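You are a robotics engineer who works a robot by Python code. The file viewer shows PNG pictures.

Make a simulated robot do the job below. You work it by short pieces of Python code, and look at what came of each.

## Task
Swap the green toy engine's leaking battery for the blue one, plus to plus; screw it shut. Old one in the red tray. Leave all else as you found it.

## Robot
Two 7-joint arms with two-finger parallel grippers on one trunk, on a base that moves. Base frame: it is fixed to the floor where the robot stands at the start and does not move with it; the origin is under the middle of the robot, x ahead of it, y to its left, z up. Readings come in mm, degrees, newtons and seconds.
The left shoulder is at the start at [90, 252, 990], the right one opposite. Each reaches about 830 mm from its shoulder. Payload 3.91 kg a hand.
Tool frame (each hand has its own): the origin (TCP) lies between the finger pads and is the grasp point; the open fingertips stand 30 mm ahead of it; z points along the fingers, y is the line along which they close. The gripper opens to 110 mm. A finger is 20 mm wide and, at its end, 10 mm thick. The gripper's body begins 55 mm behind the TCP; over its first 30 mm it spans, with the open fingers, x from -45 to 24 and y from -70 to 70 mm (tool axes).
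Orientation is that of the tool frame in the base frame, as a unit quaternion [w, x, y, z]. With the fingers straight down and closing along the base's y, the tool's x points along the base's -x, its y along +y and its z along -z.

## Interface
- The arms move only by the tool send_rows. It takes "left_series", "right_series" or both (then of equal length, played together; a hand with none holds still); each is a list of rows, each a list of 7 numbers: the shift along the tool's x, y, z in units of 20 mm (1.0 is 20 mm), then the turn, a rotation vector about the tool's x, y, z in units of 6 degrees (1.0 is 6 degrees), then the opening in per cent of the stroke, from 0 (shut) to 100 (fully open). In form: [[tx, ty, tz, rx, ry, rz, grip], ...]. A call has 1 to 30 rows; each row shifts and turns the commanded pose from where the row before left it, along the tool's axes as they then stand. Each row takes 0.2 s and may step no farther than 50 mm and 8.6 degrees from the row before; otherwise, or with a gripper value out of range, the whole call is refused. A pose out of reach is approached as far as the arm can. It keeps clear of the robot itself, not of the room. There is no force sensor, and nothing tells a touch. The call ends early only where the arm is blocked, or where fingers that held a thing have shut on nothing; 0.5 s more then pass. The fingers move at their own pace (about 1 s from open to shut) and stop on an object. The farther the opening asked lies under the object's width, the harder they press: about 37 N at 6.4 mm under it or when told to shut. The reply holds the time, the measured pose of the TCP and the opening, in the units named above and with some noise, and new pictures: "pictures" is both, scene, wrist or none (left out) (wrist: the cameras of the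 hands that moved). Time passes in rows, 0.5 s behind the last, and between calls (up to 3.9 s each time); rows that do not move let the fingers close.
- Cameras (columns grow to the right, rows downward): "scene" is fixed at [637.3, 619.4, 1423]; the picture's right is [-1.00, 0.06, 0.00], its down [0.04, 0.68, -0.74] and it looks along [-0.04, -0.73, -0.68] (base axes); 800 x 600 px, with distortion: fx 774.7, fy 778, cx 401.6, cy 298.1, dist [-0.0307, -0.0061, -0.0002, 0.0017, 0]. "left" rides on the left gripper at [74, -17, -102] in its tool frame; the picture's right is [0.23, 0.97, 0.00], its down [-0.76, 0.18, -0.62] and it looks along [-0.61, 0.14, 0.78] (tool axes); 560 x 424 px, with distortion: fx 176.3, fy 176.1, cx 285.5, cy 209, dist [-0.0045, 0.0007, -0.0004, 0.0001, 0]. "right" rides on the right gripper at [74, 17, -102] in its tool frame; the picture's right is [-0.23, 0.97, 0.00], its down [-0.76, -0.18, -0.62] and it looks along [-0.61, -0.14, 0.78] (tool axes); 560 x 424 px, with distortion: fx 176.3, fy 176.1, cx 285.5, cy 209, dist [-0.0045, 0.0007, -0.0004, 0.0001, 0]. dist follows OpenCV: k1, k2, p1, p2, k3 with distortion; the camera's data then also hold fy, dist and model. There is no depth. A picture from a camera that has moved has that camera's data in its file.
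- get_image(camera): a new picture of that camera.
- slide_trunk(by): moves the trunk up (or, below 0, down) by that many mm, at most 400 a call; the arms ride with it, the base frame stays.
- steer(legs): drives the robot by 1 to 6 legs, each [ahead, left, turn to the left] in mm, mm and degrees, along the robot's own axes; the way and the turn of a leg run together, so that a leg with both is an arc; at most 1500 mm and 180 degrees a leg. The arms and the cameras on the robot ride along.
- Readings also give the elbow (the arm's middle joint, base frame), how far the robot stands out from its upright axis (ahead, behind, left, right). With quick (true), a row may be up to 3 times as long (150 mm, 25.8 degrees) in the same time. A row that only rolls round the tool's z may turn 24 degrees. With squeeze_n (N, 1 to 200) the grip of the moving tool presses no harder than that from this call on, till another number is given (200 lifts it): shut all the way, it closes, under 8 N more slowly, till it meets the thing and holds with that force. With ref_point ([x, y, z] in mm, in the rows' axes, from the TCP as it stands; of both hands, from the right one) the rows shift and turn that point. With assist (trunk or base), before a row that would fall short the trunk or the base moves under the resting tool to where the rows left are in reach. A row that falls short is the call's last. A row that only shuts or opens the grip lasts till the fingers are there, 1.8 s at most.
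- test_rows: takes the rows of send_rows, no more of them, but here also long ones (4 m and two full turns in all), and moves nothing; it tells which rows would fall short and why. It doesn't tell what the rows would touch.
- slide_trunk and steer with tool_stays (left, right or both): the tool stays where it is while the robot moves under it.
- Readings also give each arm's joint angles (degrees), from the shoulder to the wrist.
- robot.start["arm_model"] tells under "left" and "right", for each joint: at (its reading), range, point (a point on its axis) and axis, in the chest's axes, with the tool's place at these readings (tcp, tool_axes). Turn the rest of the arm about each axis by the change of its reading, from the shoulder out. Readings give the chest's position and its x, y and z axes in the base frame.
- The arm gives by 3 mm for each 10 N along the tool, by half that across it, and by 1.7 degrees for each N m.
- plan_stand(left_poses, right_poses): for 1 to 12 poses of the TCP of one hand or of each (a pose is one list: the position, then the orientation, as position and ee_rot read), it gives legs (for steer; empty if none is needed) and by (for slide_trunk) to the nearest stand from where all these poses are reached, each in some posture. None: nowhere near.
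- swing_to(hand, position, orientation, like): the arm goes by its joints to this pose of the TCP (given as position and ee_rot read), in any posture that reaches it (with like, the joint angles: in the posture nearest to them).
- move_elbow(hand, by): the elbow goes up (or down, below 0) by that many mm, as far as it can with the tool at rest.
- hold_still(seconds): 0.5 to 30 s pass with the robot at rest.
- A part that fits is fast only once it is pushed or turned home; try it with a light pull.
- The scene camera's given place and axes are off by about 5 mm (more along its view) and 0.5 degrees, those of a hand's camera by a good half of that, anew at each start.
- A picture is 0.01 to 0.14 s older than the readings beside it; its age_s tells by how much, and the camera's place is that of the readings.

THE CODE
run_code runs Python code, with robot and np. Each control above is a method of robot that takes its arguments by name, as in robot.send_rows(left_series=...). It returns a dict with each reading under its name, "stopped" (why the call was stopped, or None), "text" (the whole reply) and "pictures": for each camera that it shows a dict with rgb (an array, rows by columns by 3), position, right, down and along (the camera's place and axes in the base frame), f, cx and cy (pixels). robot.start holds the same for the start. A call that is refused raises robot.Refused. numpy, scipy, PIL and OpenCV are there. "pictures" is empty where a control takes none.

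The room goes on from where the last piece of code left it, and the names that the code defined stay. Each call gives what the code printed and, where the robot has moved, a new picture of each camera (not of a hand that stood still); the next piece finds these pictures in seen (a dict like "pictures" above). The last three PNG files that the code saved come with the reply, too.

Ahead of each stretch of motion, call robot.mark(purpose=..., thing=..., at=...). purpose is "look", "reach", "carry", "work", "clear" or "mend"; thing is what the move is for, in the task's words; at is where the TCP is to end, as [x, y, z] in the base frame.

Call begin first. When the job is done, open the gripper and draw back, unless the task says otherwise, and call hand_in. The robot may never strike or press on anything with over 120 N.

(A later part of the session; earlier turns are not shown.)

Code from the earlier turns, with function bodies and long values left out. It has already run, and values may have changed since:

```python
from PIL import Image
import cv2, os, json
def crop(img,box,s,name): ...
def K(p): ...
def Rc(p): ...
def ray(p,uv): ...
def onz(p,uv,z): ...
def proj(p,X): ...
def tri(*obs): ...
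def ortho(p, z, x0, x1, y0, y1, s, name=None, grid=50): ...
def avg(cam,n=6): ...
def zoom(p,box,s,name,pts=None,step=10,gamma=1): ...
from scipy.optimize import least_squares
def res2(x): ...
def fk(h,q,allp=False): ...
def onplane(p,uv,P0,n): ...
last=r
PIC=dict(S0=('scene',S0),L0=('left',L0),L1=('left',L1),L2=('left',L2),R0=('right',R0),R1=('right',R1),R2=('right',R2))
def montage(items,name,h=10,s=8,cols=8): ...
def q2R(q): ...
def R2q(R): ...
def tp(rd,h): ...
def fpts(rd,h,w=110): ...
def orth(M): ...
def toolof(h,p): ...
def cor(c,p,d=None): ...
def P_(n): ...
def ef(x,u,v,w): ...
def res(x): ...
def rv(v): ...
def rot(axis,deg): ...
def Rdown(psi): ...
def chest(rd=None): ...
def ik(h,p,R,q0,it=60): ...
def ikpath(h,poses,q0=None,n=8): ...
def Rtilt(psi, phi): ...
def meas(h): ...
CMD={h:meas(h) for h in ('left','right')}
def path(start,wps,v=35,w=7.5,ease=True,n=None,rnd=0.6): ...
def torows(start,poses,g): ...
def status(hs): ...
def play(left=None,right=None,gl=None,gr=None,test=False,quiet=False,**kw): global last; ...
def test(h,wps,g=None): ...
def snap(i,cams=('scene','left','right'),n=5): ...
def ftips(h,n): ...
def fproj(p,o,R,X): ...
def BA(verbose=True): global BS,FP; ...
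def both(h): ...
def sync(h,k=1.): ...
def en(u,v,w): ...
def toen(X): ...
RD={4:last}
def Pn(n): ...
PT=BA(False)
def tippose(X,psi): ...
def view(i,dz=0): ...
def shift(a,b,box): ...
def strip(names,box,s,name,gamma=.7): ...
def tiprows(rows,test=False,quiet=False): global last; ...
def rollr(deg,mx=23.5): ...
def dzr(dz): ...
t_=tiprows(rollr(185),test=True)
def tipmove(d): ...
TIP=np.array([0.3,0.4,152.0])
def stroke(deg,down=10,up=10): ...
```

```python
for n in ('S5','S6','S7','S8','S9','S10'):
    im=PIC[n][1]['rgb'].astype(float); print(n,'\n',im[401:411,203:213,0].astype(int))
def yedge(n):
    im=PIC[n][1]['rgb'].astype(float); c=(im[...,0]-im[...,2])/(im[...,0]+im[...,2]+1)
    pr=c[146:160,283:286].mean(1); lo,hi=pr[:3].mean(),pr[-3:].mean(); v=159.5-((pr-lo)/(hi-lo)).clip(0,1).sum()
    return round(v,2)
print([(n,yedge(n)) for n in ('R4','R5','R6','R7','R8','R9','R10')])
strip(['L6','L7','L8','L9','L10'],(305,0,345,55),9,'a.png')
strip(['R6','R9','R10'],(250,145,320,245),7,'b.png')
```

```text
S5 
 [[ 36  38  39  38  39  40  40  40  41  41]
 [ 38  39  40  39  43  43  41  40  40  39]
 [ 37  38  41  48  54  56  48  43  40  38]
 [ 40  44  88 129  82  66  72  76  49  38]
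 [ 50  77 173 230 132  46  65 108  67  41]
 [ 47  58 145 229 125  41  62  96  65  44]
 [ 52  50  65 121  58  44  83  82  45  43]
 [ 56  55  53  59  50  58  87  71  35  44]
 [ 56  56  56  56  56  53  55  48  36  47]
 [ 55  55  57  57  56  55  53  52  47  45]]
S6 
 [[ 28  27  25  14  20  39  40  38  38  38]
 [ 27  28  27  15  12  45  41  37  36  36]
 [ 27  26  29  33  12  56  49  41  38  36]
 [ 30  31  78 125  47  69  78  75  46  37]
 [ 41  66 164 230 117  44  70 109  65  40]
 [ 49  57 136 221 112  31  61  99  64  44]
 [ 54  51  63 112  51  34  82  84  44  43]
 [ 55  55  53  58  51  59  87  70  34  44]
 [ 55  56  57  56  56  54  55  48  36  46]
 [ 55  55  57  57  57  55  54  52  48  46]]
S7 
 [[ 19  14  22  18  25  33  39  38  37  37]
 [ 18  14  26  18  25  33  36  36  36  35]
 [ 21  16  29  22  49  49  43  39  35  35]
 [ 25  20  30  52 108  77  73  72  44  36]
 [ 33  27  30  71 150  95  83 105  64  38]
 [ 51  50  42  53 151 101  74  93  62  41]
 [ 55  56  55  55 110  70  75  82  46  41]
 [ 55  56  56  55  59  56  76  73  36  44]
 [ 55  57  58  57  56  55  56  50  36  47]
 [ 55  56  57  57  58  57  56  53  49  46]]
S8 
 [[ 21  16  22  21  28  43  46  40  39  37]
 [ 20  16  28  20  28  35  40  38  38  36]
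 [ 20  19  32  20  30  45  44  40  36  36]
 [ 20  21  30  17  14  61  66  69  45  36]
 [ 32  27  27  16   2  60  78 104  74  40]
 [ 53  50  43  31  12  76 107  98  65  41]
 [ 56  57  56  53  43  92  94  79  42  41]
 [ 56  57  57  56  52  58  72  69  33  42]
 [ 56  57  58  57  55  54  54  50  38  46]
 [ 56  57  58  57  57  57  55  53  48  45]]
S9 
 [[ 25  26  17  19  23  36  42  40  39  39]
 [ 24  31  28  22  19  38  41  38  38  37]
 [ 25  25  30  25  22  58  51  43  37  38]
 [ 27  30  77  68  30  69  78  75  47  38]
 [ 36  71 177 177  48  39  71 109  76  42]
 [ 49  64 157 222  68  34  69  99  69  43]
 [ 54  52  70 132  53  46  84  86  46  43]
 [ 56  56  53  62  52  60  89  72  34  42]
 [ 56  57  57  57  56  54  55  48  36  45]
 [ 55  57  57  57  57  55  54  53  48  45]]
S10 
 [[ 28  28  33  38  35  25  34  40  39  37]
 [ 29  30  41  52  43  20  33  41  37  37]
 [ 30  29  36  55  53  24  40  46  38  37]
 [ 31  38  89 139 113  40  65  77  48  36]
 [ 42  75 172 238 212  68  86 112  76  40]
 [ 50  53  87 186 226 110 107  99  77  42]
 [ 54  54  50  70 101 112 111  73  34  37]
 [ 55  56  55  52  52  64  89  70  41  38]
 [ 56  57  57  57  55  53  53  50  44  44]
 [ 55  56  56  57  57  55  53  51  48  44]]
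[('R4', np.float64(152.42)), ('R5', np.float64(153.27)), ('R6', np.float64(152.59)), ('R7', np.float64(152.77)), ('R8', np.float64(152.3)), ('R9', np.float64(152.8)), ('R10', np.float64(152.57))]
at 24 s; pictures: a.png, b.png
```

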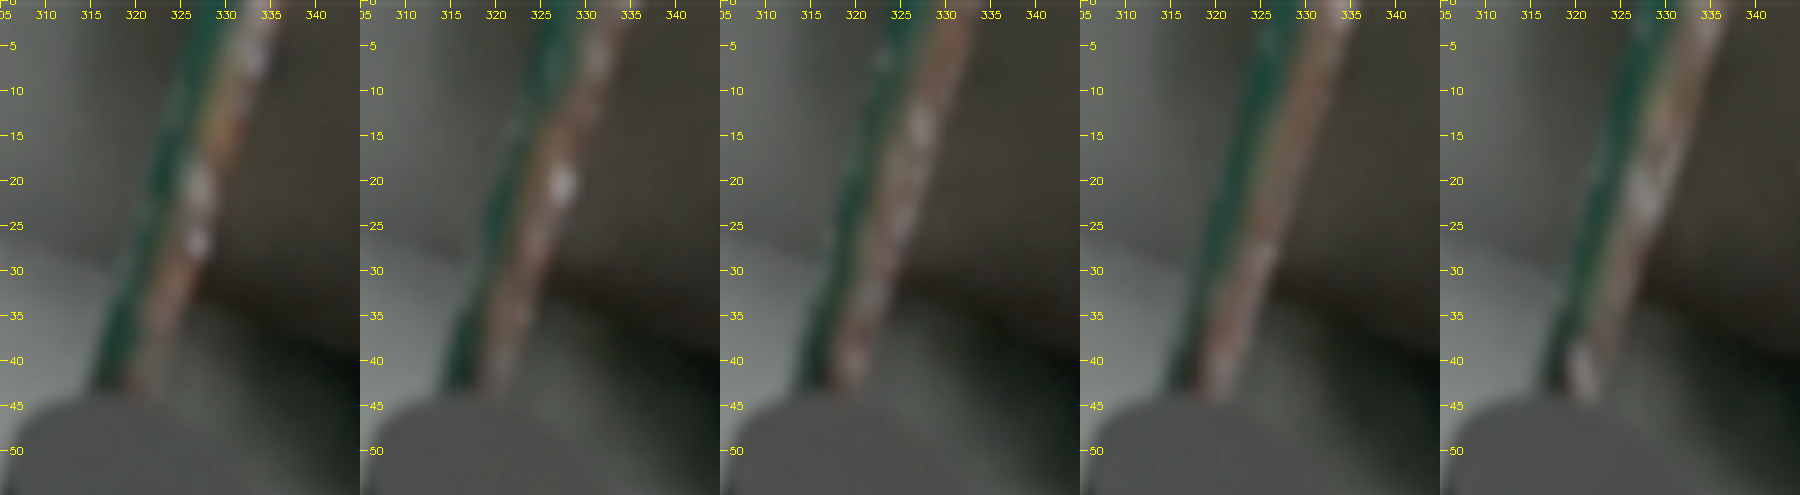

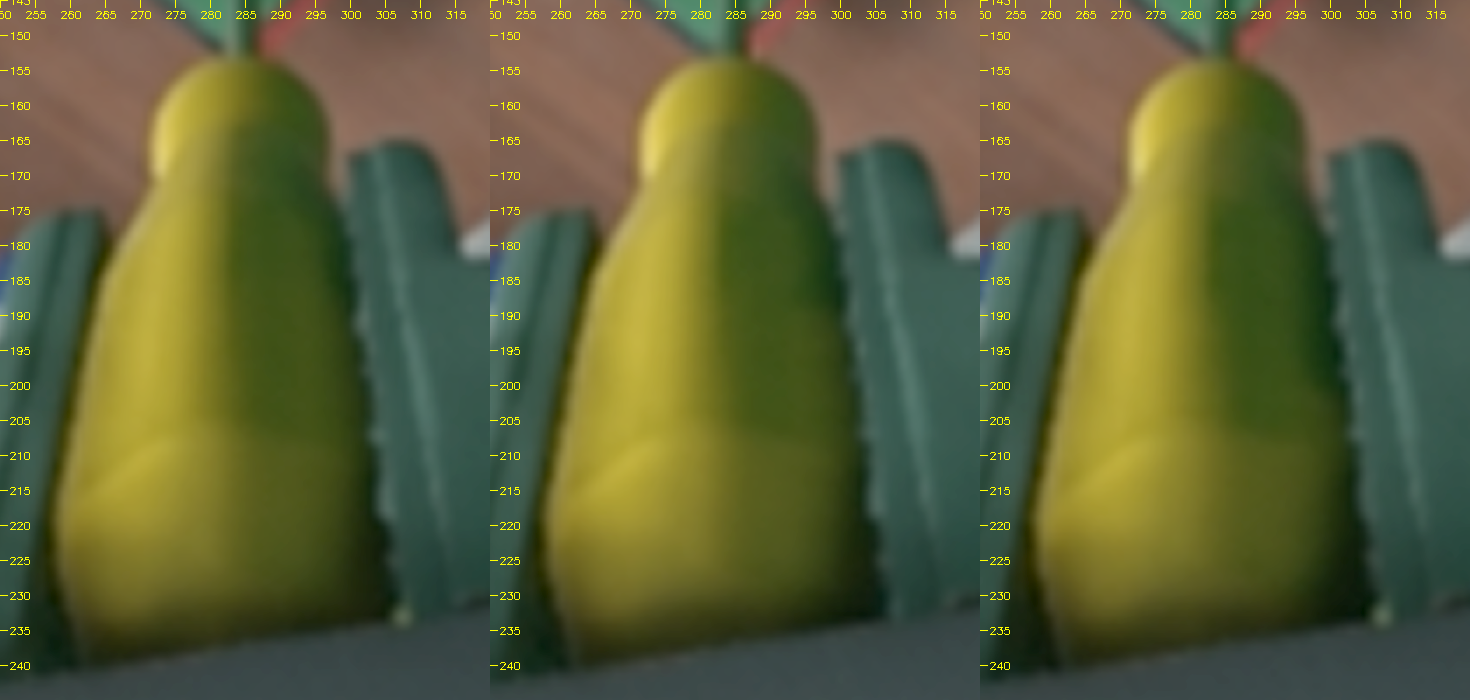

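```python
tiprows(dzr(-6)+dzr(-4.3)); snap(11); RD[11]=last
strip(['S6','S7','S10','S11'],(197,392,218,414),20,'a.png'); strip(['R7','R10','R11'],(272,124,300,156),18,'b.png')
for a in ('S7','S10','S11'): print(a,'S handle',shift('S6',a,(186,345,208,358)),'S body',shift('S6',a,(150,245,200,285)),'bumper',shift('S6',a,(218,393,245,415)))
print(PIC['S11'][1]['rgb'][401:411,203:213,0])
```

```text
t 25.2
right pos [818.2  74.6 913.9] err [1.1 1.6 5. ] rot err [-0.2 -0.3  0.3] read [817.9, 73.9, 914.6] w 26.8 q [131.7, 1.5, -105.0, 66.7, -74.3, 81.2, 14.3] elb [651.2, -180.5, 1140.6]
S7 S handle (array([0.87, 4.45], dtype=float32), 0.9) S body (array([1.46, 6.28], dtype=float32), 1.0) bumper (array([ 0.01, -0.02], dtype=float32), 1.0)
S10 S handle (array([0.58, 0.28], dtype=float32), 0.99) S body (array([-0.22,  0.21], dtype=float32), 1.0) bumper (array([-0.01, -0.03], dtype=float32), 0.99)
S11 S handle (array([0.36, 4.13], dtype=float32), 0.91) S body (array([1.53, 5.96], dtype=float32), 1.0) bumper (array([0.2 , 0.25], dtype=float32), 0.98)
[[15 13 22 18 24 33 40 38 37 38]
 [16 14 27 20 23 31 39 40 38 38]
 [18 16 33 23 24 34 48 43 37 37]
 [23 19 25 22 26 39 62 69 48 37]
 [36 31 22 21 29 34 51 91 74 42]
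 [52 54 50 38 34 28 46 81 71 43]
 [56 57 58 57 52 43 70 71 41 39]
 [56 57 57 57 56 56 75 82 68 44]
 [56 57 57 57 57 55 56 57 60 48]
 [55 56 58 58 57 56 55 53 51 46]]
at 25 s; pictures: scene, right, a.png, b.png
```

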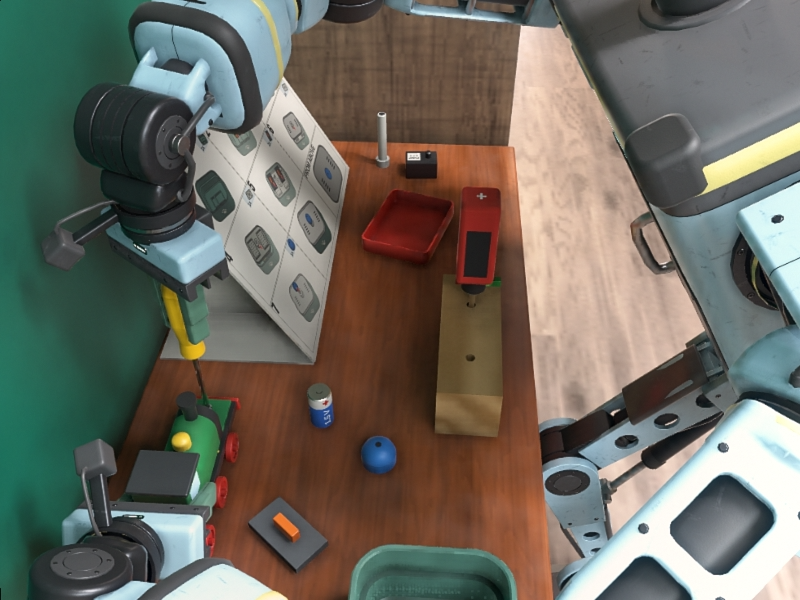

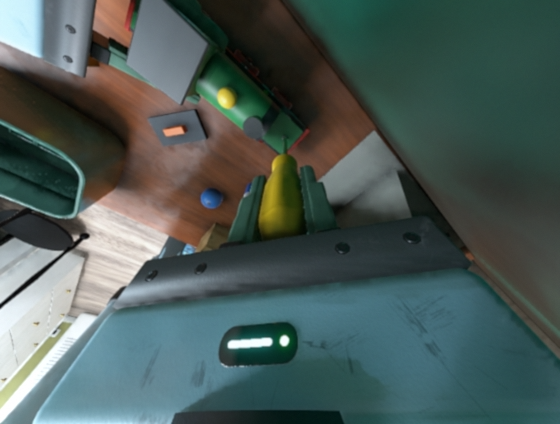

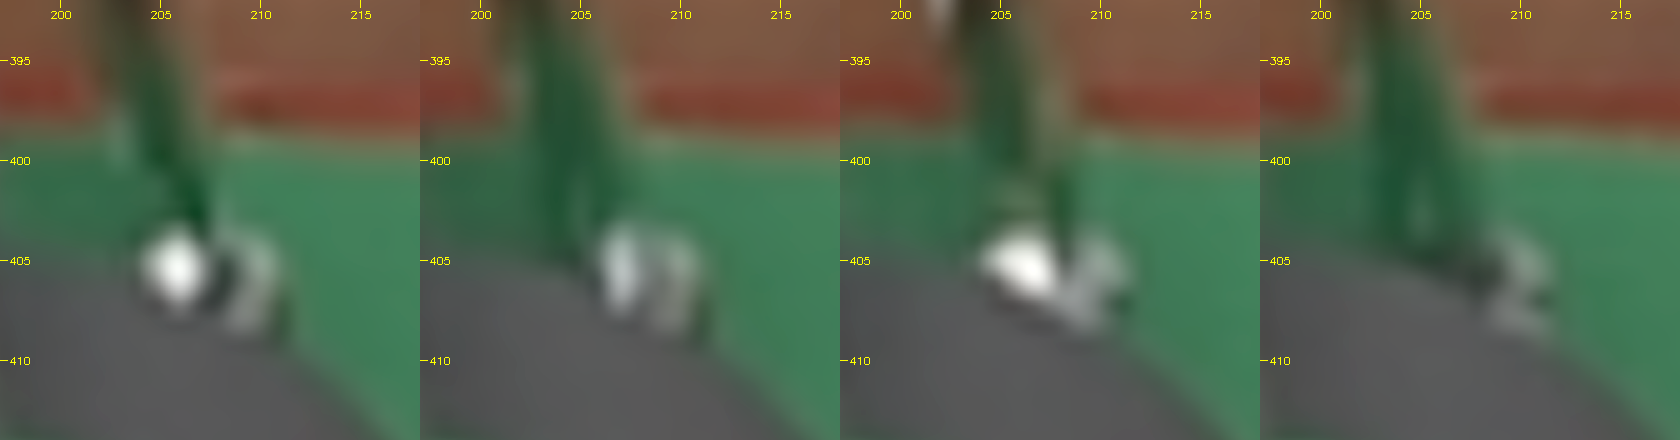

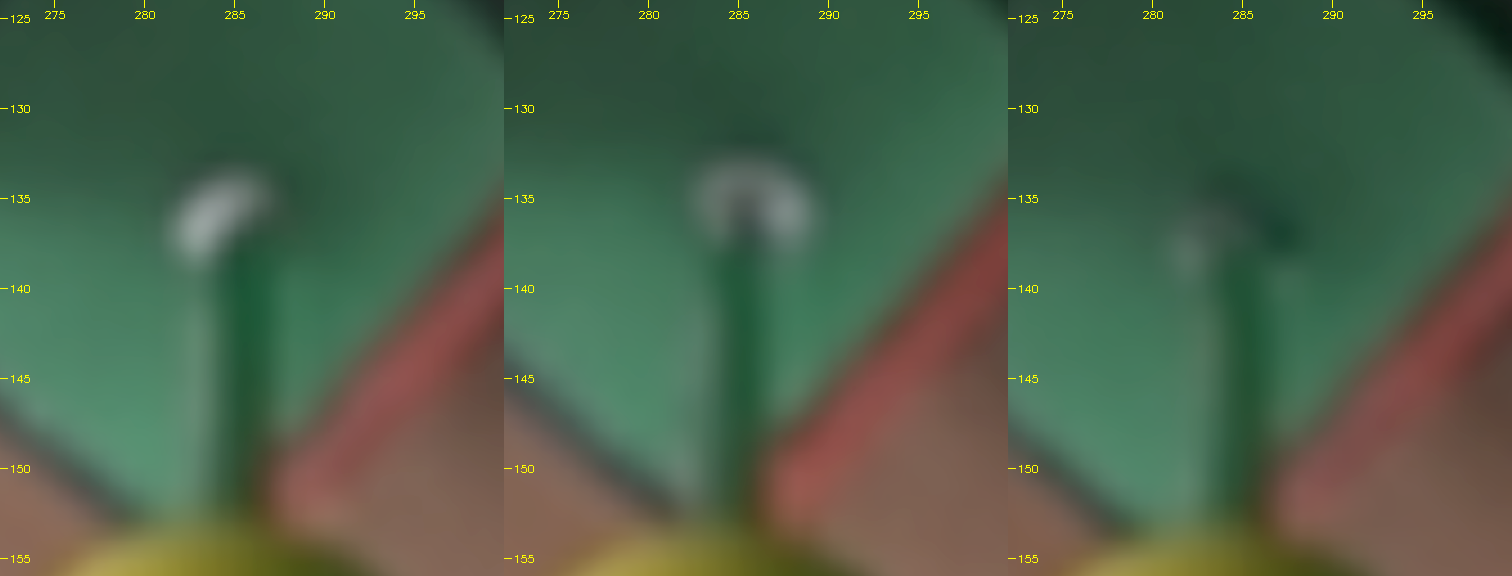

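```python
tiprows(rollr(185)); snap(12); RD[12]=last
tiprows(dzr(8)+dzr(4)+rollr(-185)); snap(13); RD[13]=last
strip(['S6','S10','S8','S12','S13'],(197,392,218,414),18,'a.png'); strip(['R8','R12','R10','R13'],(272,124,300,156),16,'b.png')
print('8->12 handle',shift('S8','S12',(184,349,206,362)),'body',shift('S8','S12',(150,250,200,290)))
for a in ('S12','S13'): print(a,'S handle',shift('S6',a,(186,345,208,358)),'bumper',shift('S6',a,(218,393,245,415)))
print(PIC['S13'][1]['rgb'][401:411,203:213,0])
```

```text
t 27.2
right pos [818.9  73.7 913.2] err [0.9 0.7 4.3] rot err [-0.3 -0.2 -0.2] read [818.2, 73.6, 914.9] w 26.8 q [126.7, 2.3, -96.4, 66.3, -82.3, 87.0, -169.3] elb [655.5, -186.6, 1119.2]
t 29.7
right pos [816.9  74.3 922.2] err [-0.2  1.2  1.3] rot err [-0.2  0.2 -0.1] read [817.5, 75.2, 921.1] w 26.8 q [133.0, 1.2, -105.5, 66.3, -72.5, 81.6, 14.1] elb [650.9, -178.6, 1148.6]
8->12 handle (array([ 0.63, -0.2 ], dtype=float32), 1.0) body (array([1.09, 0.52], dtype=float32), 1.0)
S12 S handle (array([-0.39,  4.35], dtype=float32), 0.9) bumper (array([0.23, 0.17], dtype=float32), 0.97)
S13 S handle (array([-0.23, -1.86], dtype=float32), 0.99) bumper (array([-0.09,  0.03], dtype=float32), 0.99)
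[[ 33  31  24  18  20  29  40  38  38  39]
 [ 32  33  33  27  21  36  42  39  37  37]
 [ 34  33  46  82  55  54  52  44  38  36]
 [ 36  57 123 196 141  52  56  78  50  36]
 [ 48  79 167 239 216  78  82 126  93  42]
 [ 50  52  79 177 216 140  98 104  95  44]
 [ 54  54  49  67 116 147 123 100  44  37]
 [ 55  55  55  50  54  69  91  70  30  39]
 [ 55  56  57  57  53  51  54  47  41  44]
 [ 55  56  56  56  57  55  54  53  49  44]]
at 30 s; pictures: scene, right, a.png, b.png
```

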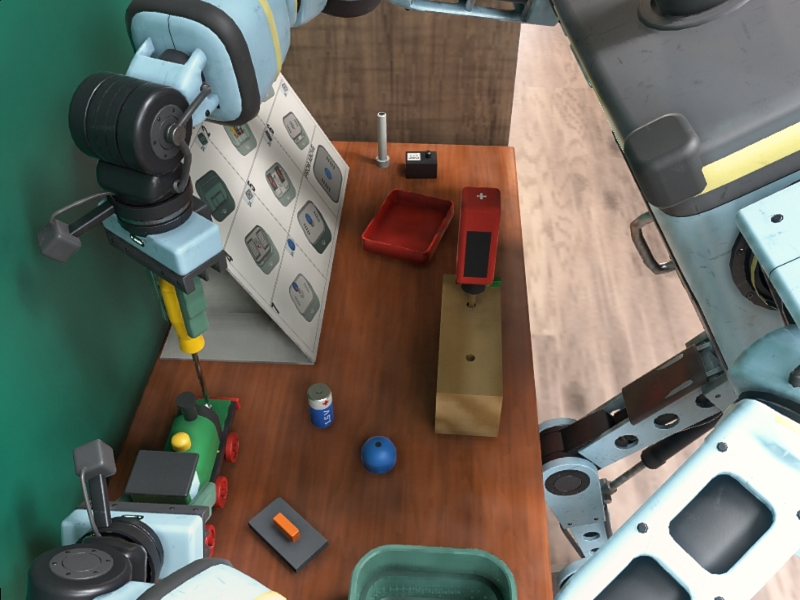

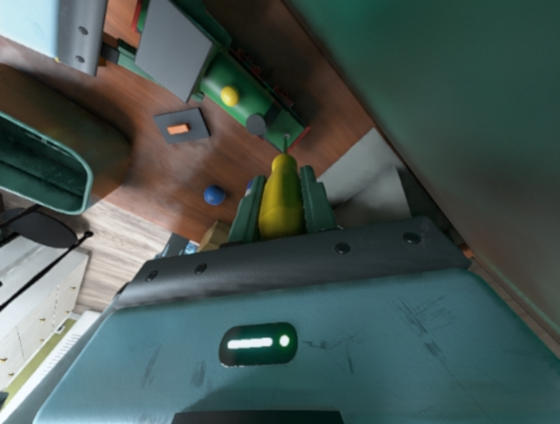

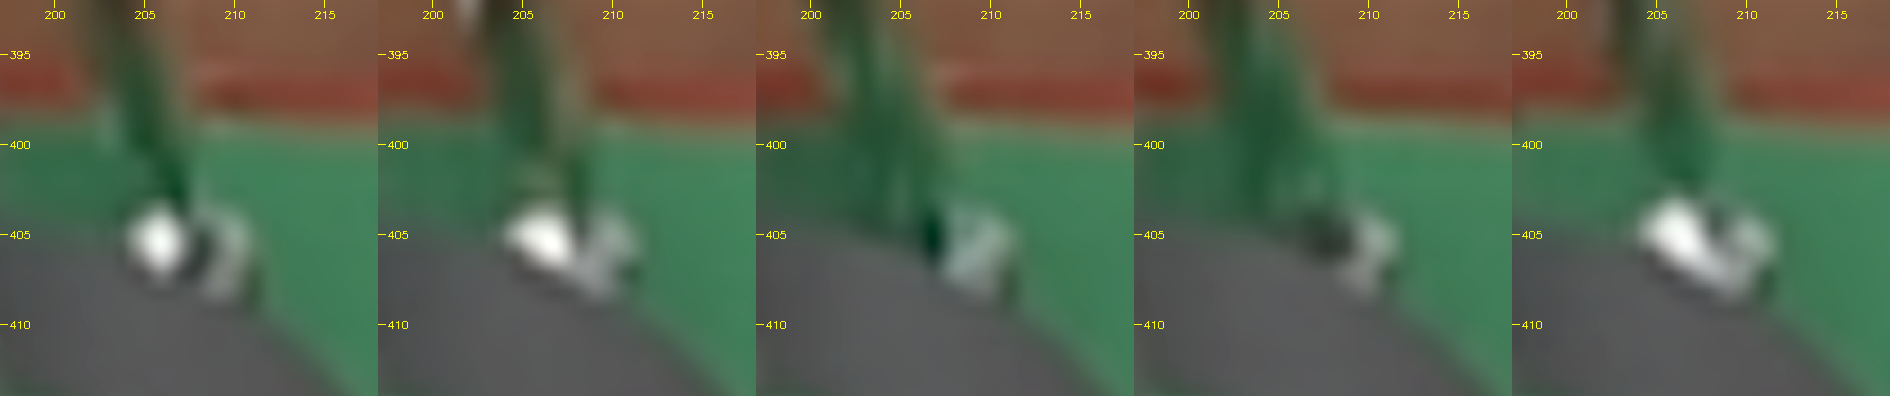

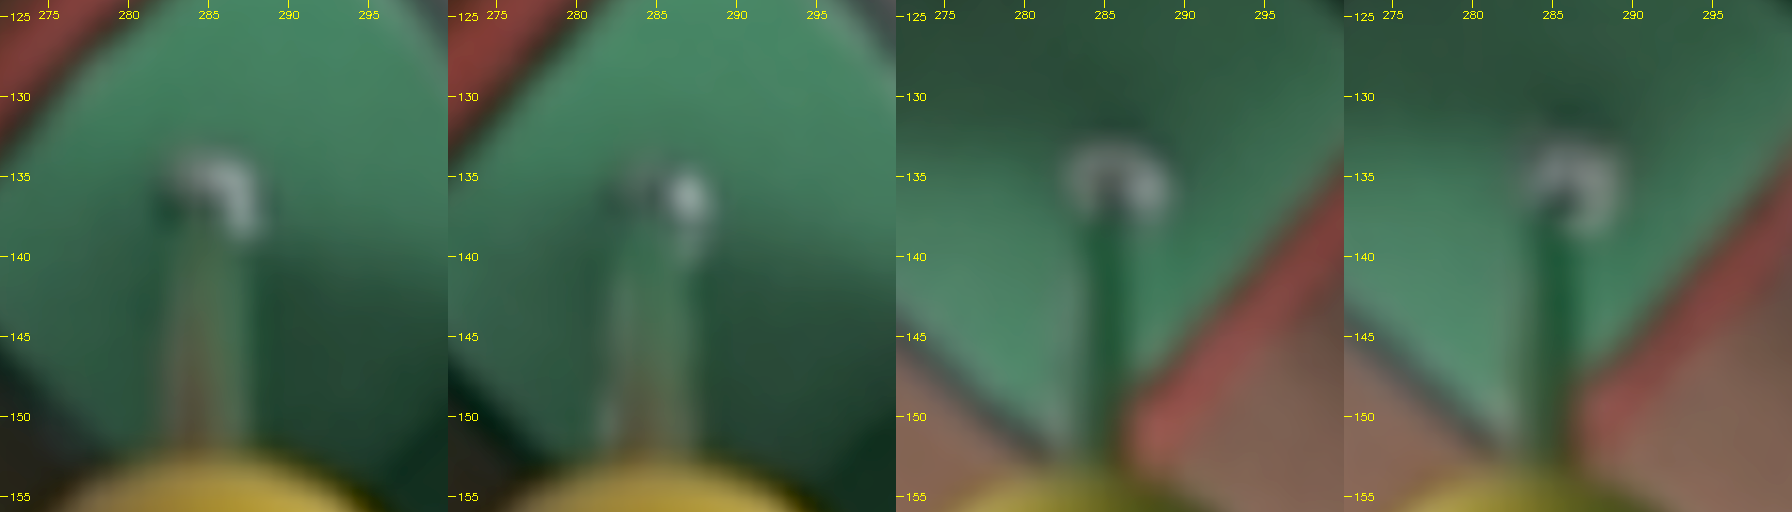

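```python
def gray(n): return cv2.cvtColor(PIC[n][1]['rgb'],cv2.COLOR_RGB2GRAY).astype('f4')
def track(a,b,uv,uv2,h=7):
    A=np.log(gray(a)+10);B=np.log(gray(b)+10); u,v=int(round(uv[0])),int(round(uv[1]))
    if min(u,v)<h+2 or u>A.shape[1]-h-3: return None
    W=np.array([[1,0,u-h+uv2[0]-uv[0]],[0,1,v-h+uv2[1]-uv[1]]],'f4')
    try: c,W=cv2.findTransformECC(A[v-h:v+h+1,u-h:u+h+1],B,W,cv2.MOTION_TRANSLATION,(3,60,1e-6),None,1)
    except Exception: return None
    return None if c<0.95 else np.array(uv)+[W[0,2]-(u-h),W[1,2]-(v-h)]
def relpose(a,b,X):
    pa=P_(a);pb=P_(b); ua=proj(pa,X);ub=proj(pb,X); m=[(x,track(a,b,p_,q_)) for x,p_,q_ in zip(X,ua,ub)]; m=[k for k in m if k[1] is not None]
    XX=np.array([k[0] for k in m]);uv=np.array([k[1] for k in m]); t,R=toolof(PIC[a][0],PIC[a][1]); c=t+R@TIP; o=pa['position'];Ra=Rc(pa)
    f=lambda x:(fproj(pa,c+x[:3]+rv(np.radians(x[3:]))@(o-c),rv(np.radians(x[3:]))@Ra,XX)-uv).ravel()
    s=least_squares(f,np.zeros(6),loss='soft_l1',f_scale=.15); return s.x.round(2),len(m),np.sqrt(np.mean(s.fun**2)).round(2)
p7=P_('R7'); XA=[PT[k] for k in ('f1','f2','f3','f4','sb','ball')]+[onz(p7,(174,130),738),onz(p7,(211,199),735),onz(p7,(90,205),810),onz(p7,(65,18),740),onz(p7,(215,223),722)]
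p8=P_('R8'); XB=[PT[k] for k in ('f1','f2','f3','f4','sb','ball','bat')]+[onz(p8,(391,145),738),onz(p8,(418,195),735),onz(p8,(510,225),730),onplane(p8,(92,14),[707,-22,724],np.cross([.108,.994,0],[152,-17,258]))]
for b in ('R6','R9','R10','R11','R13'): print(b,relpose('R7',b,XA))
print('R12',relpose('R8','R12',XB))
for b in ('L7','L8','L9','L10','L11','L12','L13'): print(b,'chim',shift('L6',b,(300,60,340,100))[0],'ball',shift('L6',b,(400,145,450,190))[0],'bat',shift('L6',b,(365,92,412,138))[0])
```

```text
R6 (array([-1.19,  0.59,  6.77,  0.65, -0.38, -0.07]), 11, np.float64(0.7))
R9 (array([-0.66,  0.05,  5.41,  0.66, -0.44,  0.17]), 11, np.float64(0.49))
R10 (array([-1.14,  0.12,  6.1 ,  0.79, -0.46,  0.21]), 11, np.float64(0.42))
R11 (array([ 1.28, -0.2 ,  0.14,  0.18, -0.27,  0.23]), 11, np.float64(0.22))
R13 (array([-1.07, -0.27,  8.76,  0.74, -0.35, -0.21]), 11, np.float64(0.76))
R12 (array([-0.71, -0.81,  1.47, -0.25,  0.38, -0.29]), 10, np.float64(0.2))
L7 chim [-0.03  0.01] ball [0.05 0.03] bat [ 0.07 -0.05]
L8 chim [0.1  0.04] ball [0.09 0.19] bat [0.03 0.1 ]
L9 chim [-0.01  0.01] ball [-0.02 -0.12] bat [-0.06 -0.08]
L10 chim [-0.04 -0.02] ball [-0.01 -0.01] bat [-0.03  0.02]
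L11 chim [-0.03  0.01] ball [-0.18 -0.02] bat [-0.25  0.04]
L12 chim [-0.05 -0.02] ball [-0.24  0.05] bat [-0.34  0.14]
L13 chim [-0.08 -0.01] ball [-0.02  0.05] bat [0.02 0.02]
at 30 s; pictures: none, as the robot has not moved
```

```python
stroke(185,12.7,13); snap(14); RD[14]=last
strip(['S5','S10','S13','S14'],(197,392,218,414),20,'a.png'); strip(['R6','R10','R13','R14'],(272,124,300,156),16,'b.png')
for a in ('S14',): print(a,'S handle',shift('S6',a,(186,345,208,358)),'bumper',shift('S6',a,(218,393,245,415)),'screw',shift('S13',a,(204,403,214,410)))
print(PIC['S14'][1]['rgb'][401:411,203:213,0])
```

```text
t 34.2
right pos [817.2  74.1 921.2] err [ 0.1  1.  -0. ] rot err [-0.2 -0.1  0.3] read [817.4, 74.2, 919.3] w 26.8 q [133.0, 1.5, -105.7, 66.9, -72.8, 81.2, 14.2] elb [647.6, -179.6, 1148.8]
S14 S handle (array([ 0.02, -0.67], dtype=float32), 1.0) bumper (array([-0.09,  0.07], dtype=float32), 0.98) screw (array([-0.2 , -0.25], dtype=float32), 0.93)
[[ 29  30  27  25  21  35  41  39  39  38]
 [ 31  31  28  27  22  34  43  39  38  37]
 [ 31  34  69  93  54  45  53  46  39  37]
 [ 37  68 178 232 164  55  57  79  52  36]
 [ 46  80 184 246 228  66  53 116  96  43]
 [ 50  53  83 174 172  53  63 103  94  45]
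 [ 55  55  51  65  63  62 111  95  43  37]
 [ 56  57  56  54  52  67 108  61  29  41]
 [ 57  56  57  57  56  54  56  46  41  45]
 [ 55  56  57  56  57  55  54  52  49  45]]
at 34 s; pictures: scene, a.png, b.png
```

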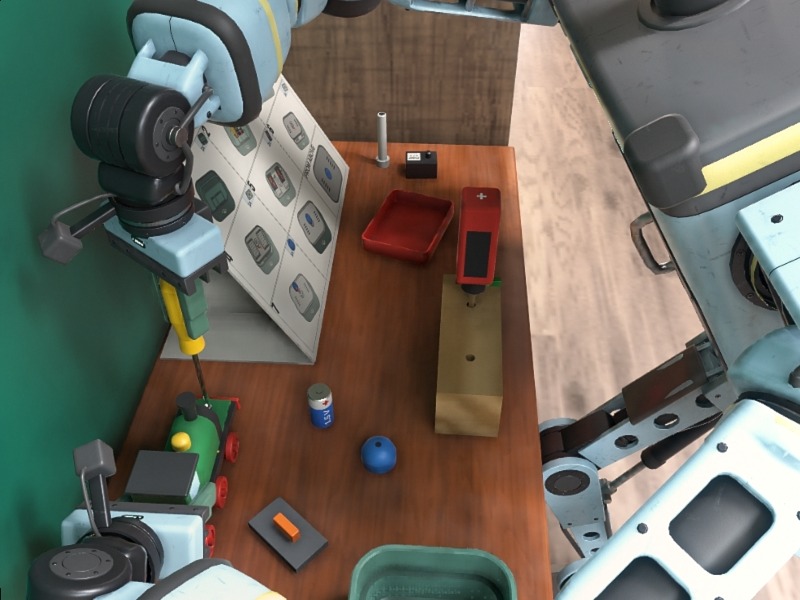

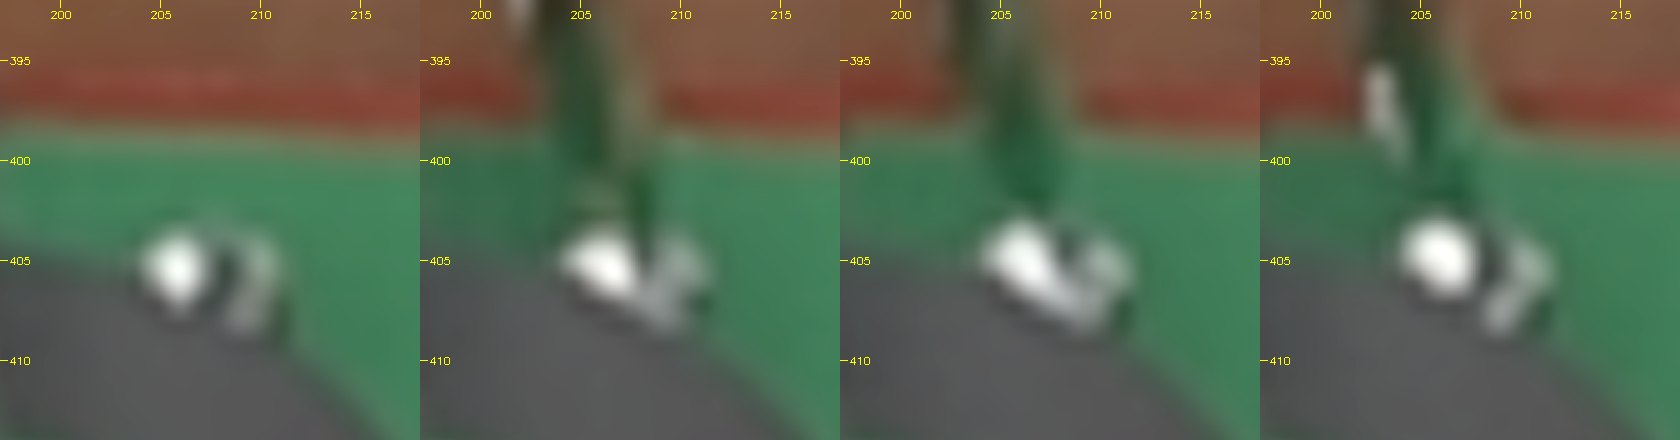

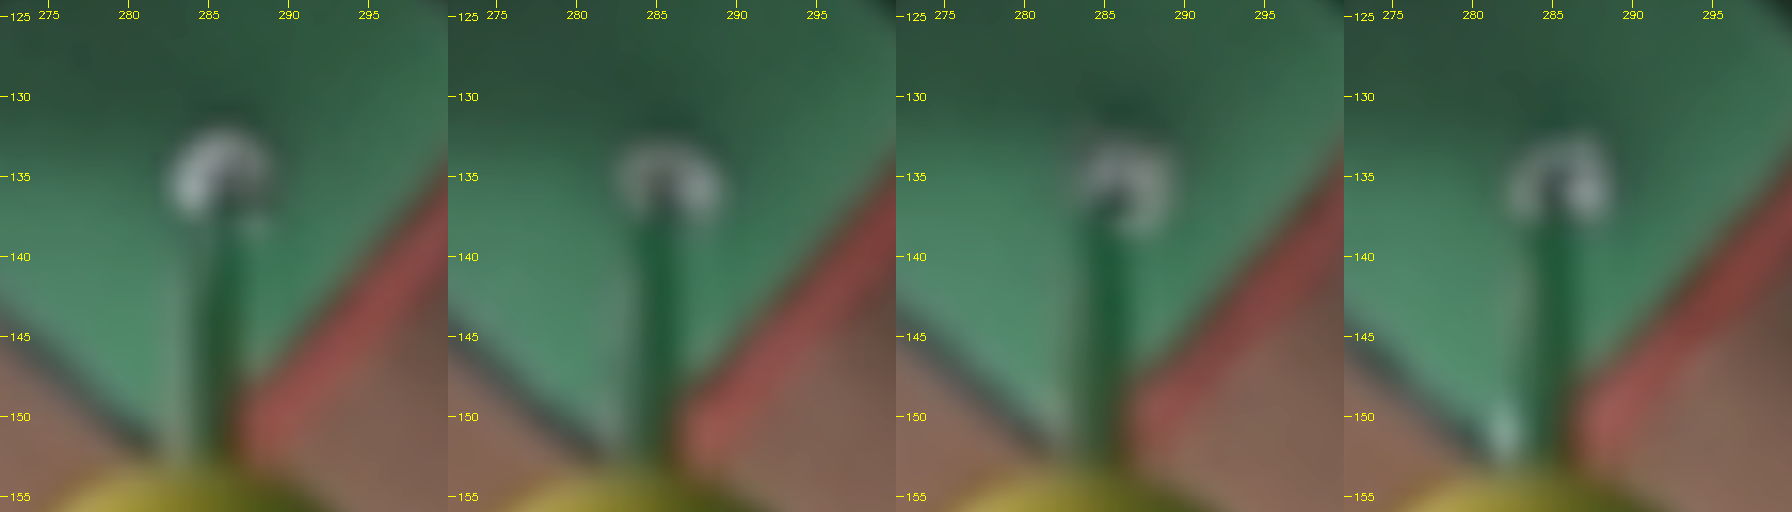

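```python
def glint(n):
    a=PIC[n][1]['rgb'][396:410,202:208,0].astype(float); a=np.clip(a-90,0,None); vv,uu=np.mgrid[396:410,202:208]; return round((a*uu).sum()/a.sum(),2),round((a*vv).sum()/a.sum(),2)
stroke(185,12.7,13.3); snap(15); RD[15]=last
stroke(185,13,13.5); snap(16); RD[16]=last
strip(['S5','S14','S15','S16'],(197,392,218,414),20,'a.png'); strip(['R6','R14','R15','R16'],(272,124,300,156),16,'b.png')
print([(n,glint(n)) for n in ('S5','S6','S9','S10','S13','S14','S15','S16')])
for a in ('S15','S16'): print(a,'S handle',shift('S6',a,(186,345,208,358)),'bumper',shift('S6',a,(218,393,245,415)))
```

```text
t 38.7
right pos [816.7  73.7 921.8] err [-0.4  0.7 -0. ] rot err [ 0.  -0.1  0. ] read [816.7, 74.5, 920.1] w 26.8 q [132.3, 1.6, -105.5, 67.1, -73.2, 81.0, 14.5] elb [652.8, -182.2, 1151.7]
t 43.2
right pos [817.8  74.6 923.7] err [0.8 1.5 1.4] rot err [0.  0.1 0.2] read [817.8, 74.7, 921.4] w 26.8 q [133.4, 1.3, -106.2, 66.4, -71.8, 81.0, 13.7] elb [647.2, -182.2, 1153.1]
[('S5', (np.float64(205.71), np.float64(403.95))), ('S6', (np.float64(205.86), np.float64(405.42))), ('S9', (np.float64(205.63), np.float64(405.68))), ('S10', (np.float64(206.31), np.float64(405.27))), ('S13', (np.float64(206.28), np.float64(405.1))), ('S14', (np.float64(205.91), np.float64(404.28))), ('S15', (np.float64(205.94), np.float64(404.61))), ('S16', (np.float64(205.29), np.float64(404.17)))]
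S15 S handle (array([ 0.34, -1.55], dtype=float32), 0.99) bumper (array([-0.15, -0.05], dtype=float32), 0.97)
S16 S handle (array([-0.31, -1.6 ], dtype=float32), 0.99) bumper (array([-0.1 ,  0.03], dtype=float32), 0.98)
at 43 s; pictures: scene, a.png, b.png
```

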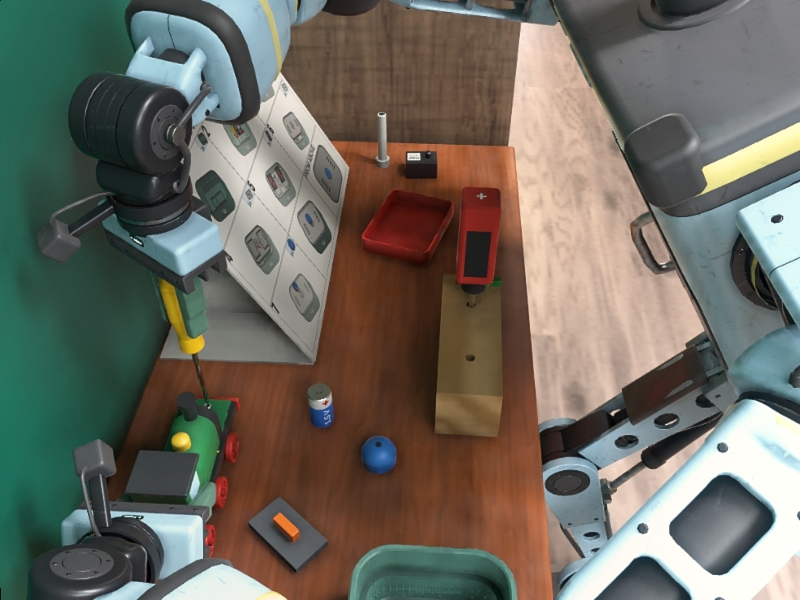

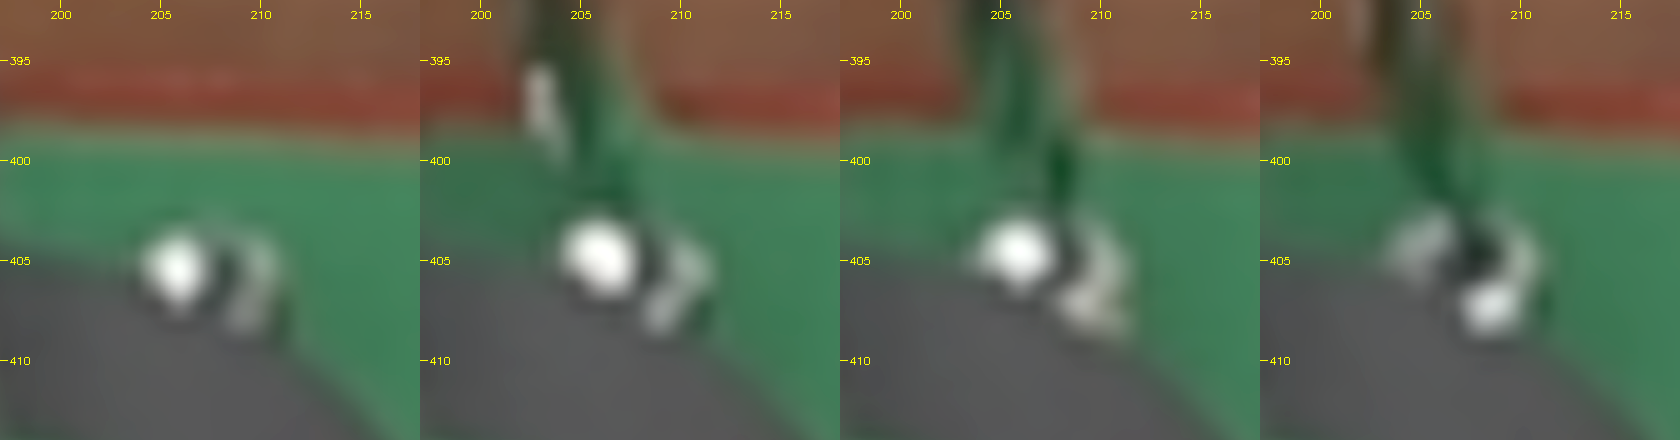

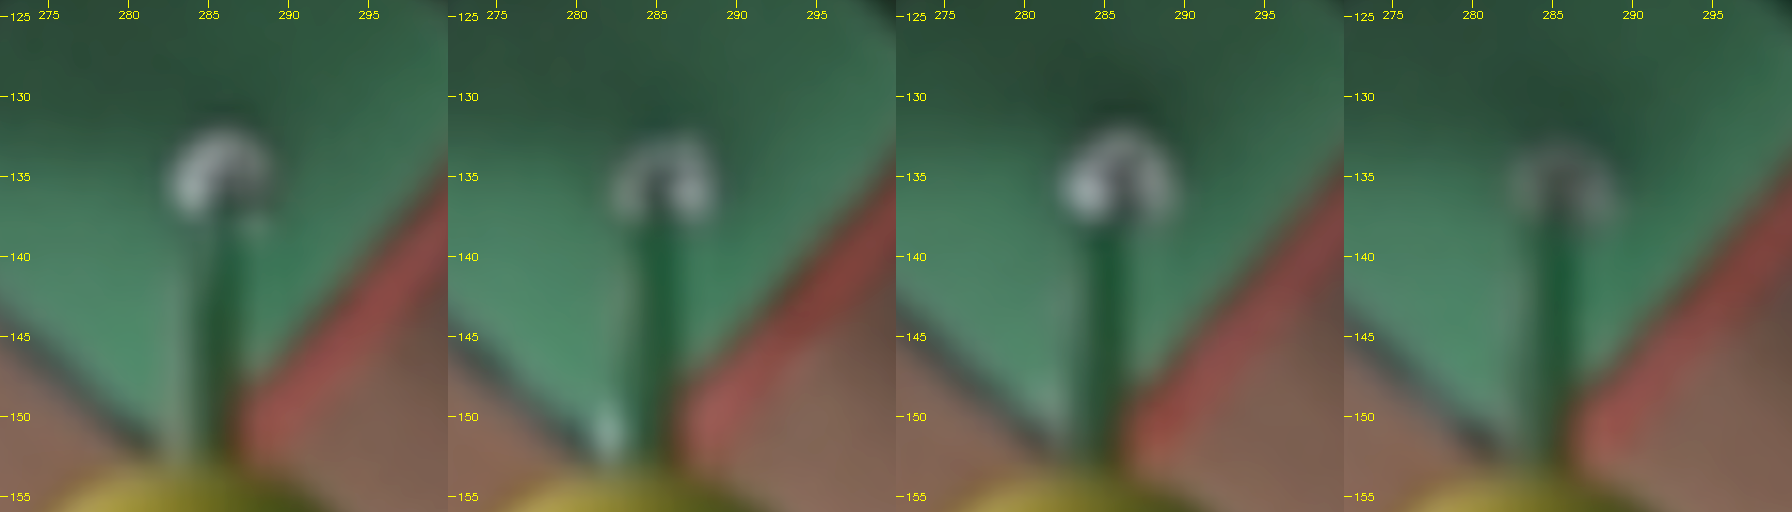

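```python
stroke(185,13,13.5); snap(17); RD[17]=last
stroke(185,13,13.5); snap(18); RD[18]=last
def sstrip(names,name='a.png',box=(199,396,216,412),s=20):
    strip(names,box,s,name); im=np.array(Image.open(name))
    for v in (400,403,406,409): im[int((v-box[1])*s),::6]=(255,255,0)
    Image.fromarray(im).save(name)
sstrip(['S5','S15','S16','S17','S18']); strip(['R6','R16','R17','R18'],(272,124,300,156),16,'b.png')
for a in ('S17','S18'): print(a,'S handle',shift('S6',a,(186,345,208,358)),'bumper',shift('S6',a,(218,393,245,415)))
```

```text
t 47.7
right pos [816.   73.2 922.9] err [-1.1  0.2  0.1] rot err [-0.1 -0.   0.3] read [816.8, 74.6, 922.2] w 26.8 q [134.8, 1.1, -107.9, 67.0, -70.1, 80.0, 13.7] elb [647.5, -179.9, 1156.6]
t 52.2
right pos [817.   73.5 924.5] err [-0.   0.4  1.2] rot err [-0.   0.  -0.1] read [816.8, 74.0, 923.4] w 26.8 q [134.5, 1.2, -107.5, 66.7, -70.2, 80.2, 13.6] elb [649.8, -178.7, 1154.4]
S17 S handle (array([ 0.51, -2.4 ], dtype=float32), 0.99) bumper (array([-0.19,  0.07], dtype=float32), 0.99)
S18 S handle (array([-0.47, -2.8 ], dtype=float32), 0.99) bumper (array([-0.24,  0.08], dtype=float32), 0.98)
at 52 s; pictures: scene, a.png, b.png
```

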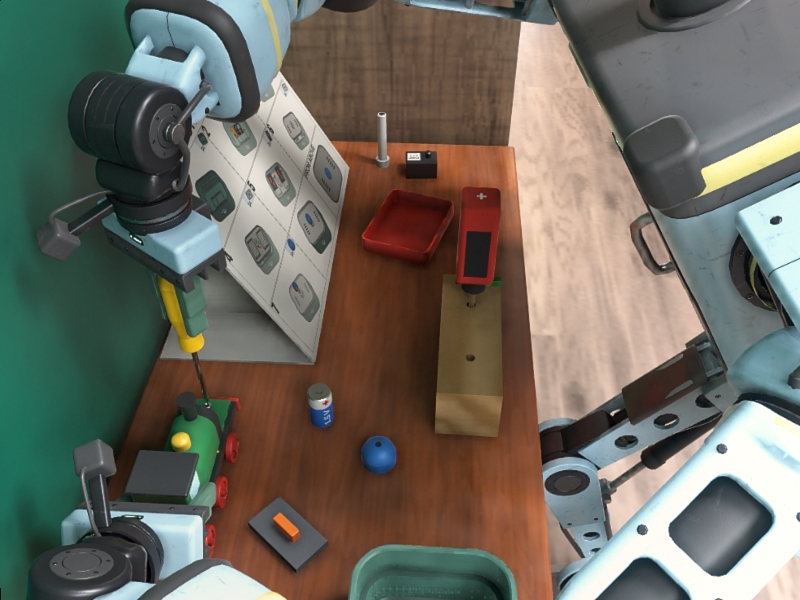

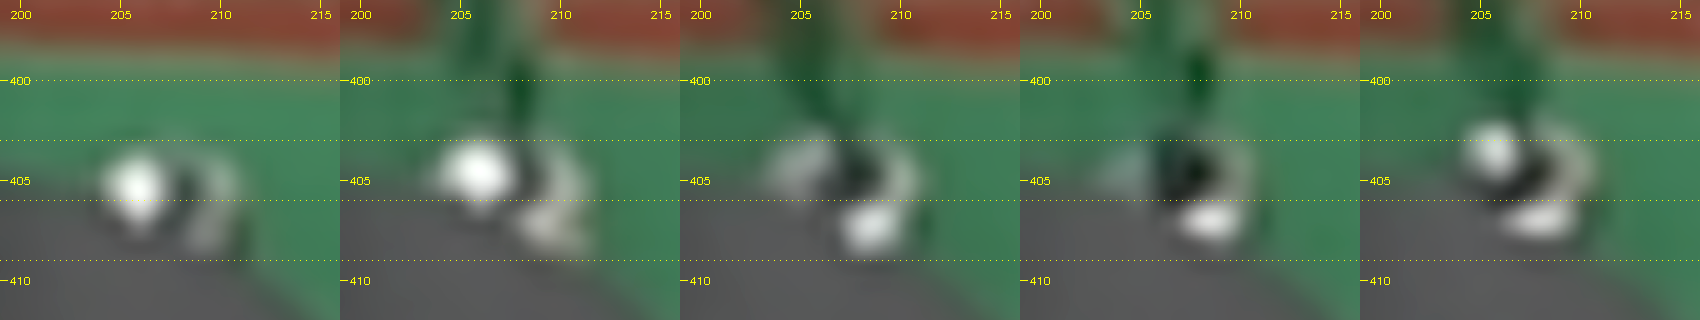

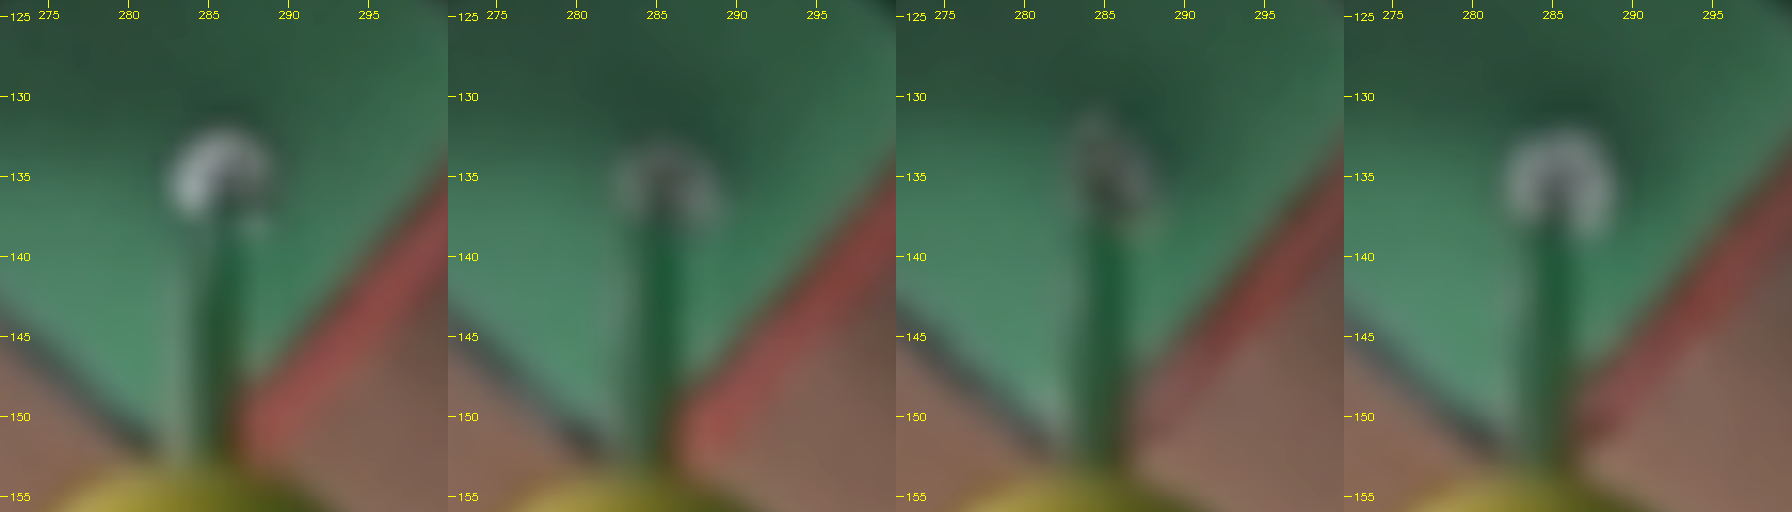

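```python
stroke(185,12.8,13.1); snap(19); RD[19]=last
stroke(185,12.8,13.1); snap(20); RD[20]=last
sstrip(['S5','S16','S18','S19','S20']); strip(['R6','R18','R19','R20'],(272,124,300,156),16,'b.png')
for a in ('S19','S20'): print(a,'S handle',shift('S6',a,(186,345,208,358)),'bumper',shift('S6',a,(218,393,245,415)))
```

```text
t 56.6
right pos [817.1  74.7 923.6] err [0.1 1.6 0. ] rot err [-0.2  0.1  0.2] read [816.3, 75.2, 923.2] w 26.8 q [134.8, 0.8, -108.5, 66.5, -69.4, 79.7, 13.3] elb [645.5, -176.1, 1159.1]
t 61.0
right pos [817.8  74.5 924. ] err [0.7 1.5 0.1] rot err [0.  0.  0.1] read [816.2, 75.2, 923.1] w 26.8 q [135.0, 0.9, -108.5, 66.7, -69.3, 79.5, 13.4] elb [645.9, -176.6, 1158.9]
S19 S handle (array([ 0.34, -2.47], dtype=float32), 0.99) bumper (array([-0.04,  0.08], dtype=float32), 0.98)
S20 S handle (array([-0.64, -1.59], dtype=float32), 0.99) bumper (array([-0.09, -0.02], dtype=float32), 0.98)
at 61 s; pictures: scene, a.png, b.png
```

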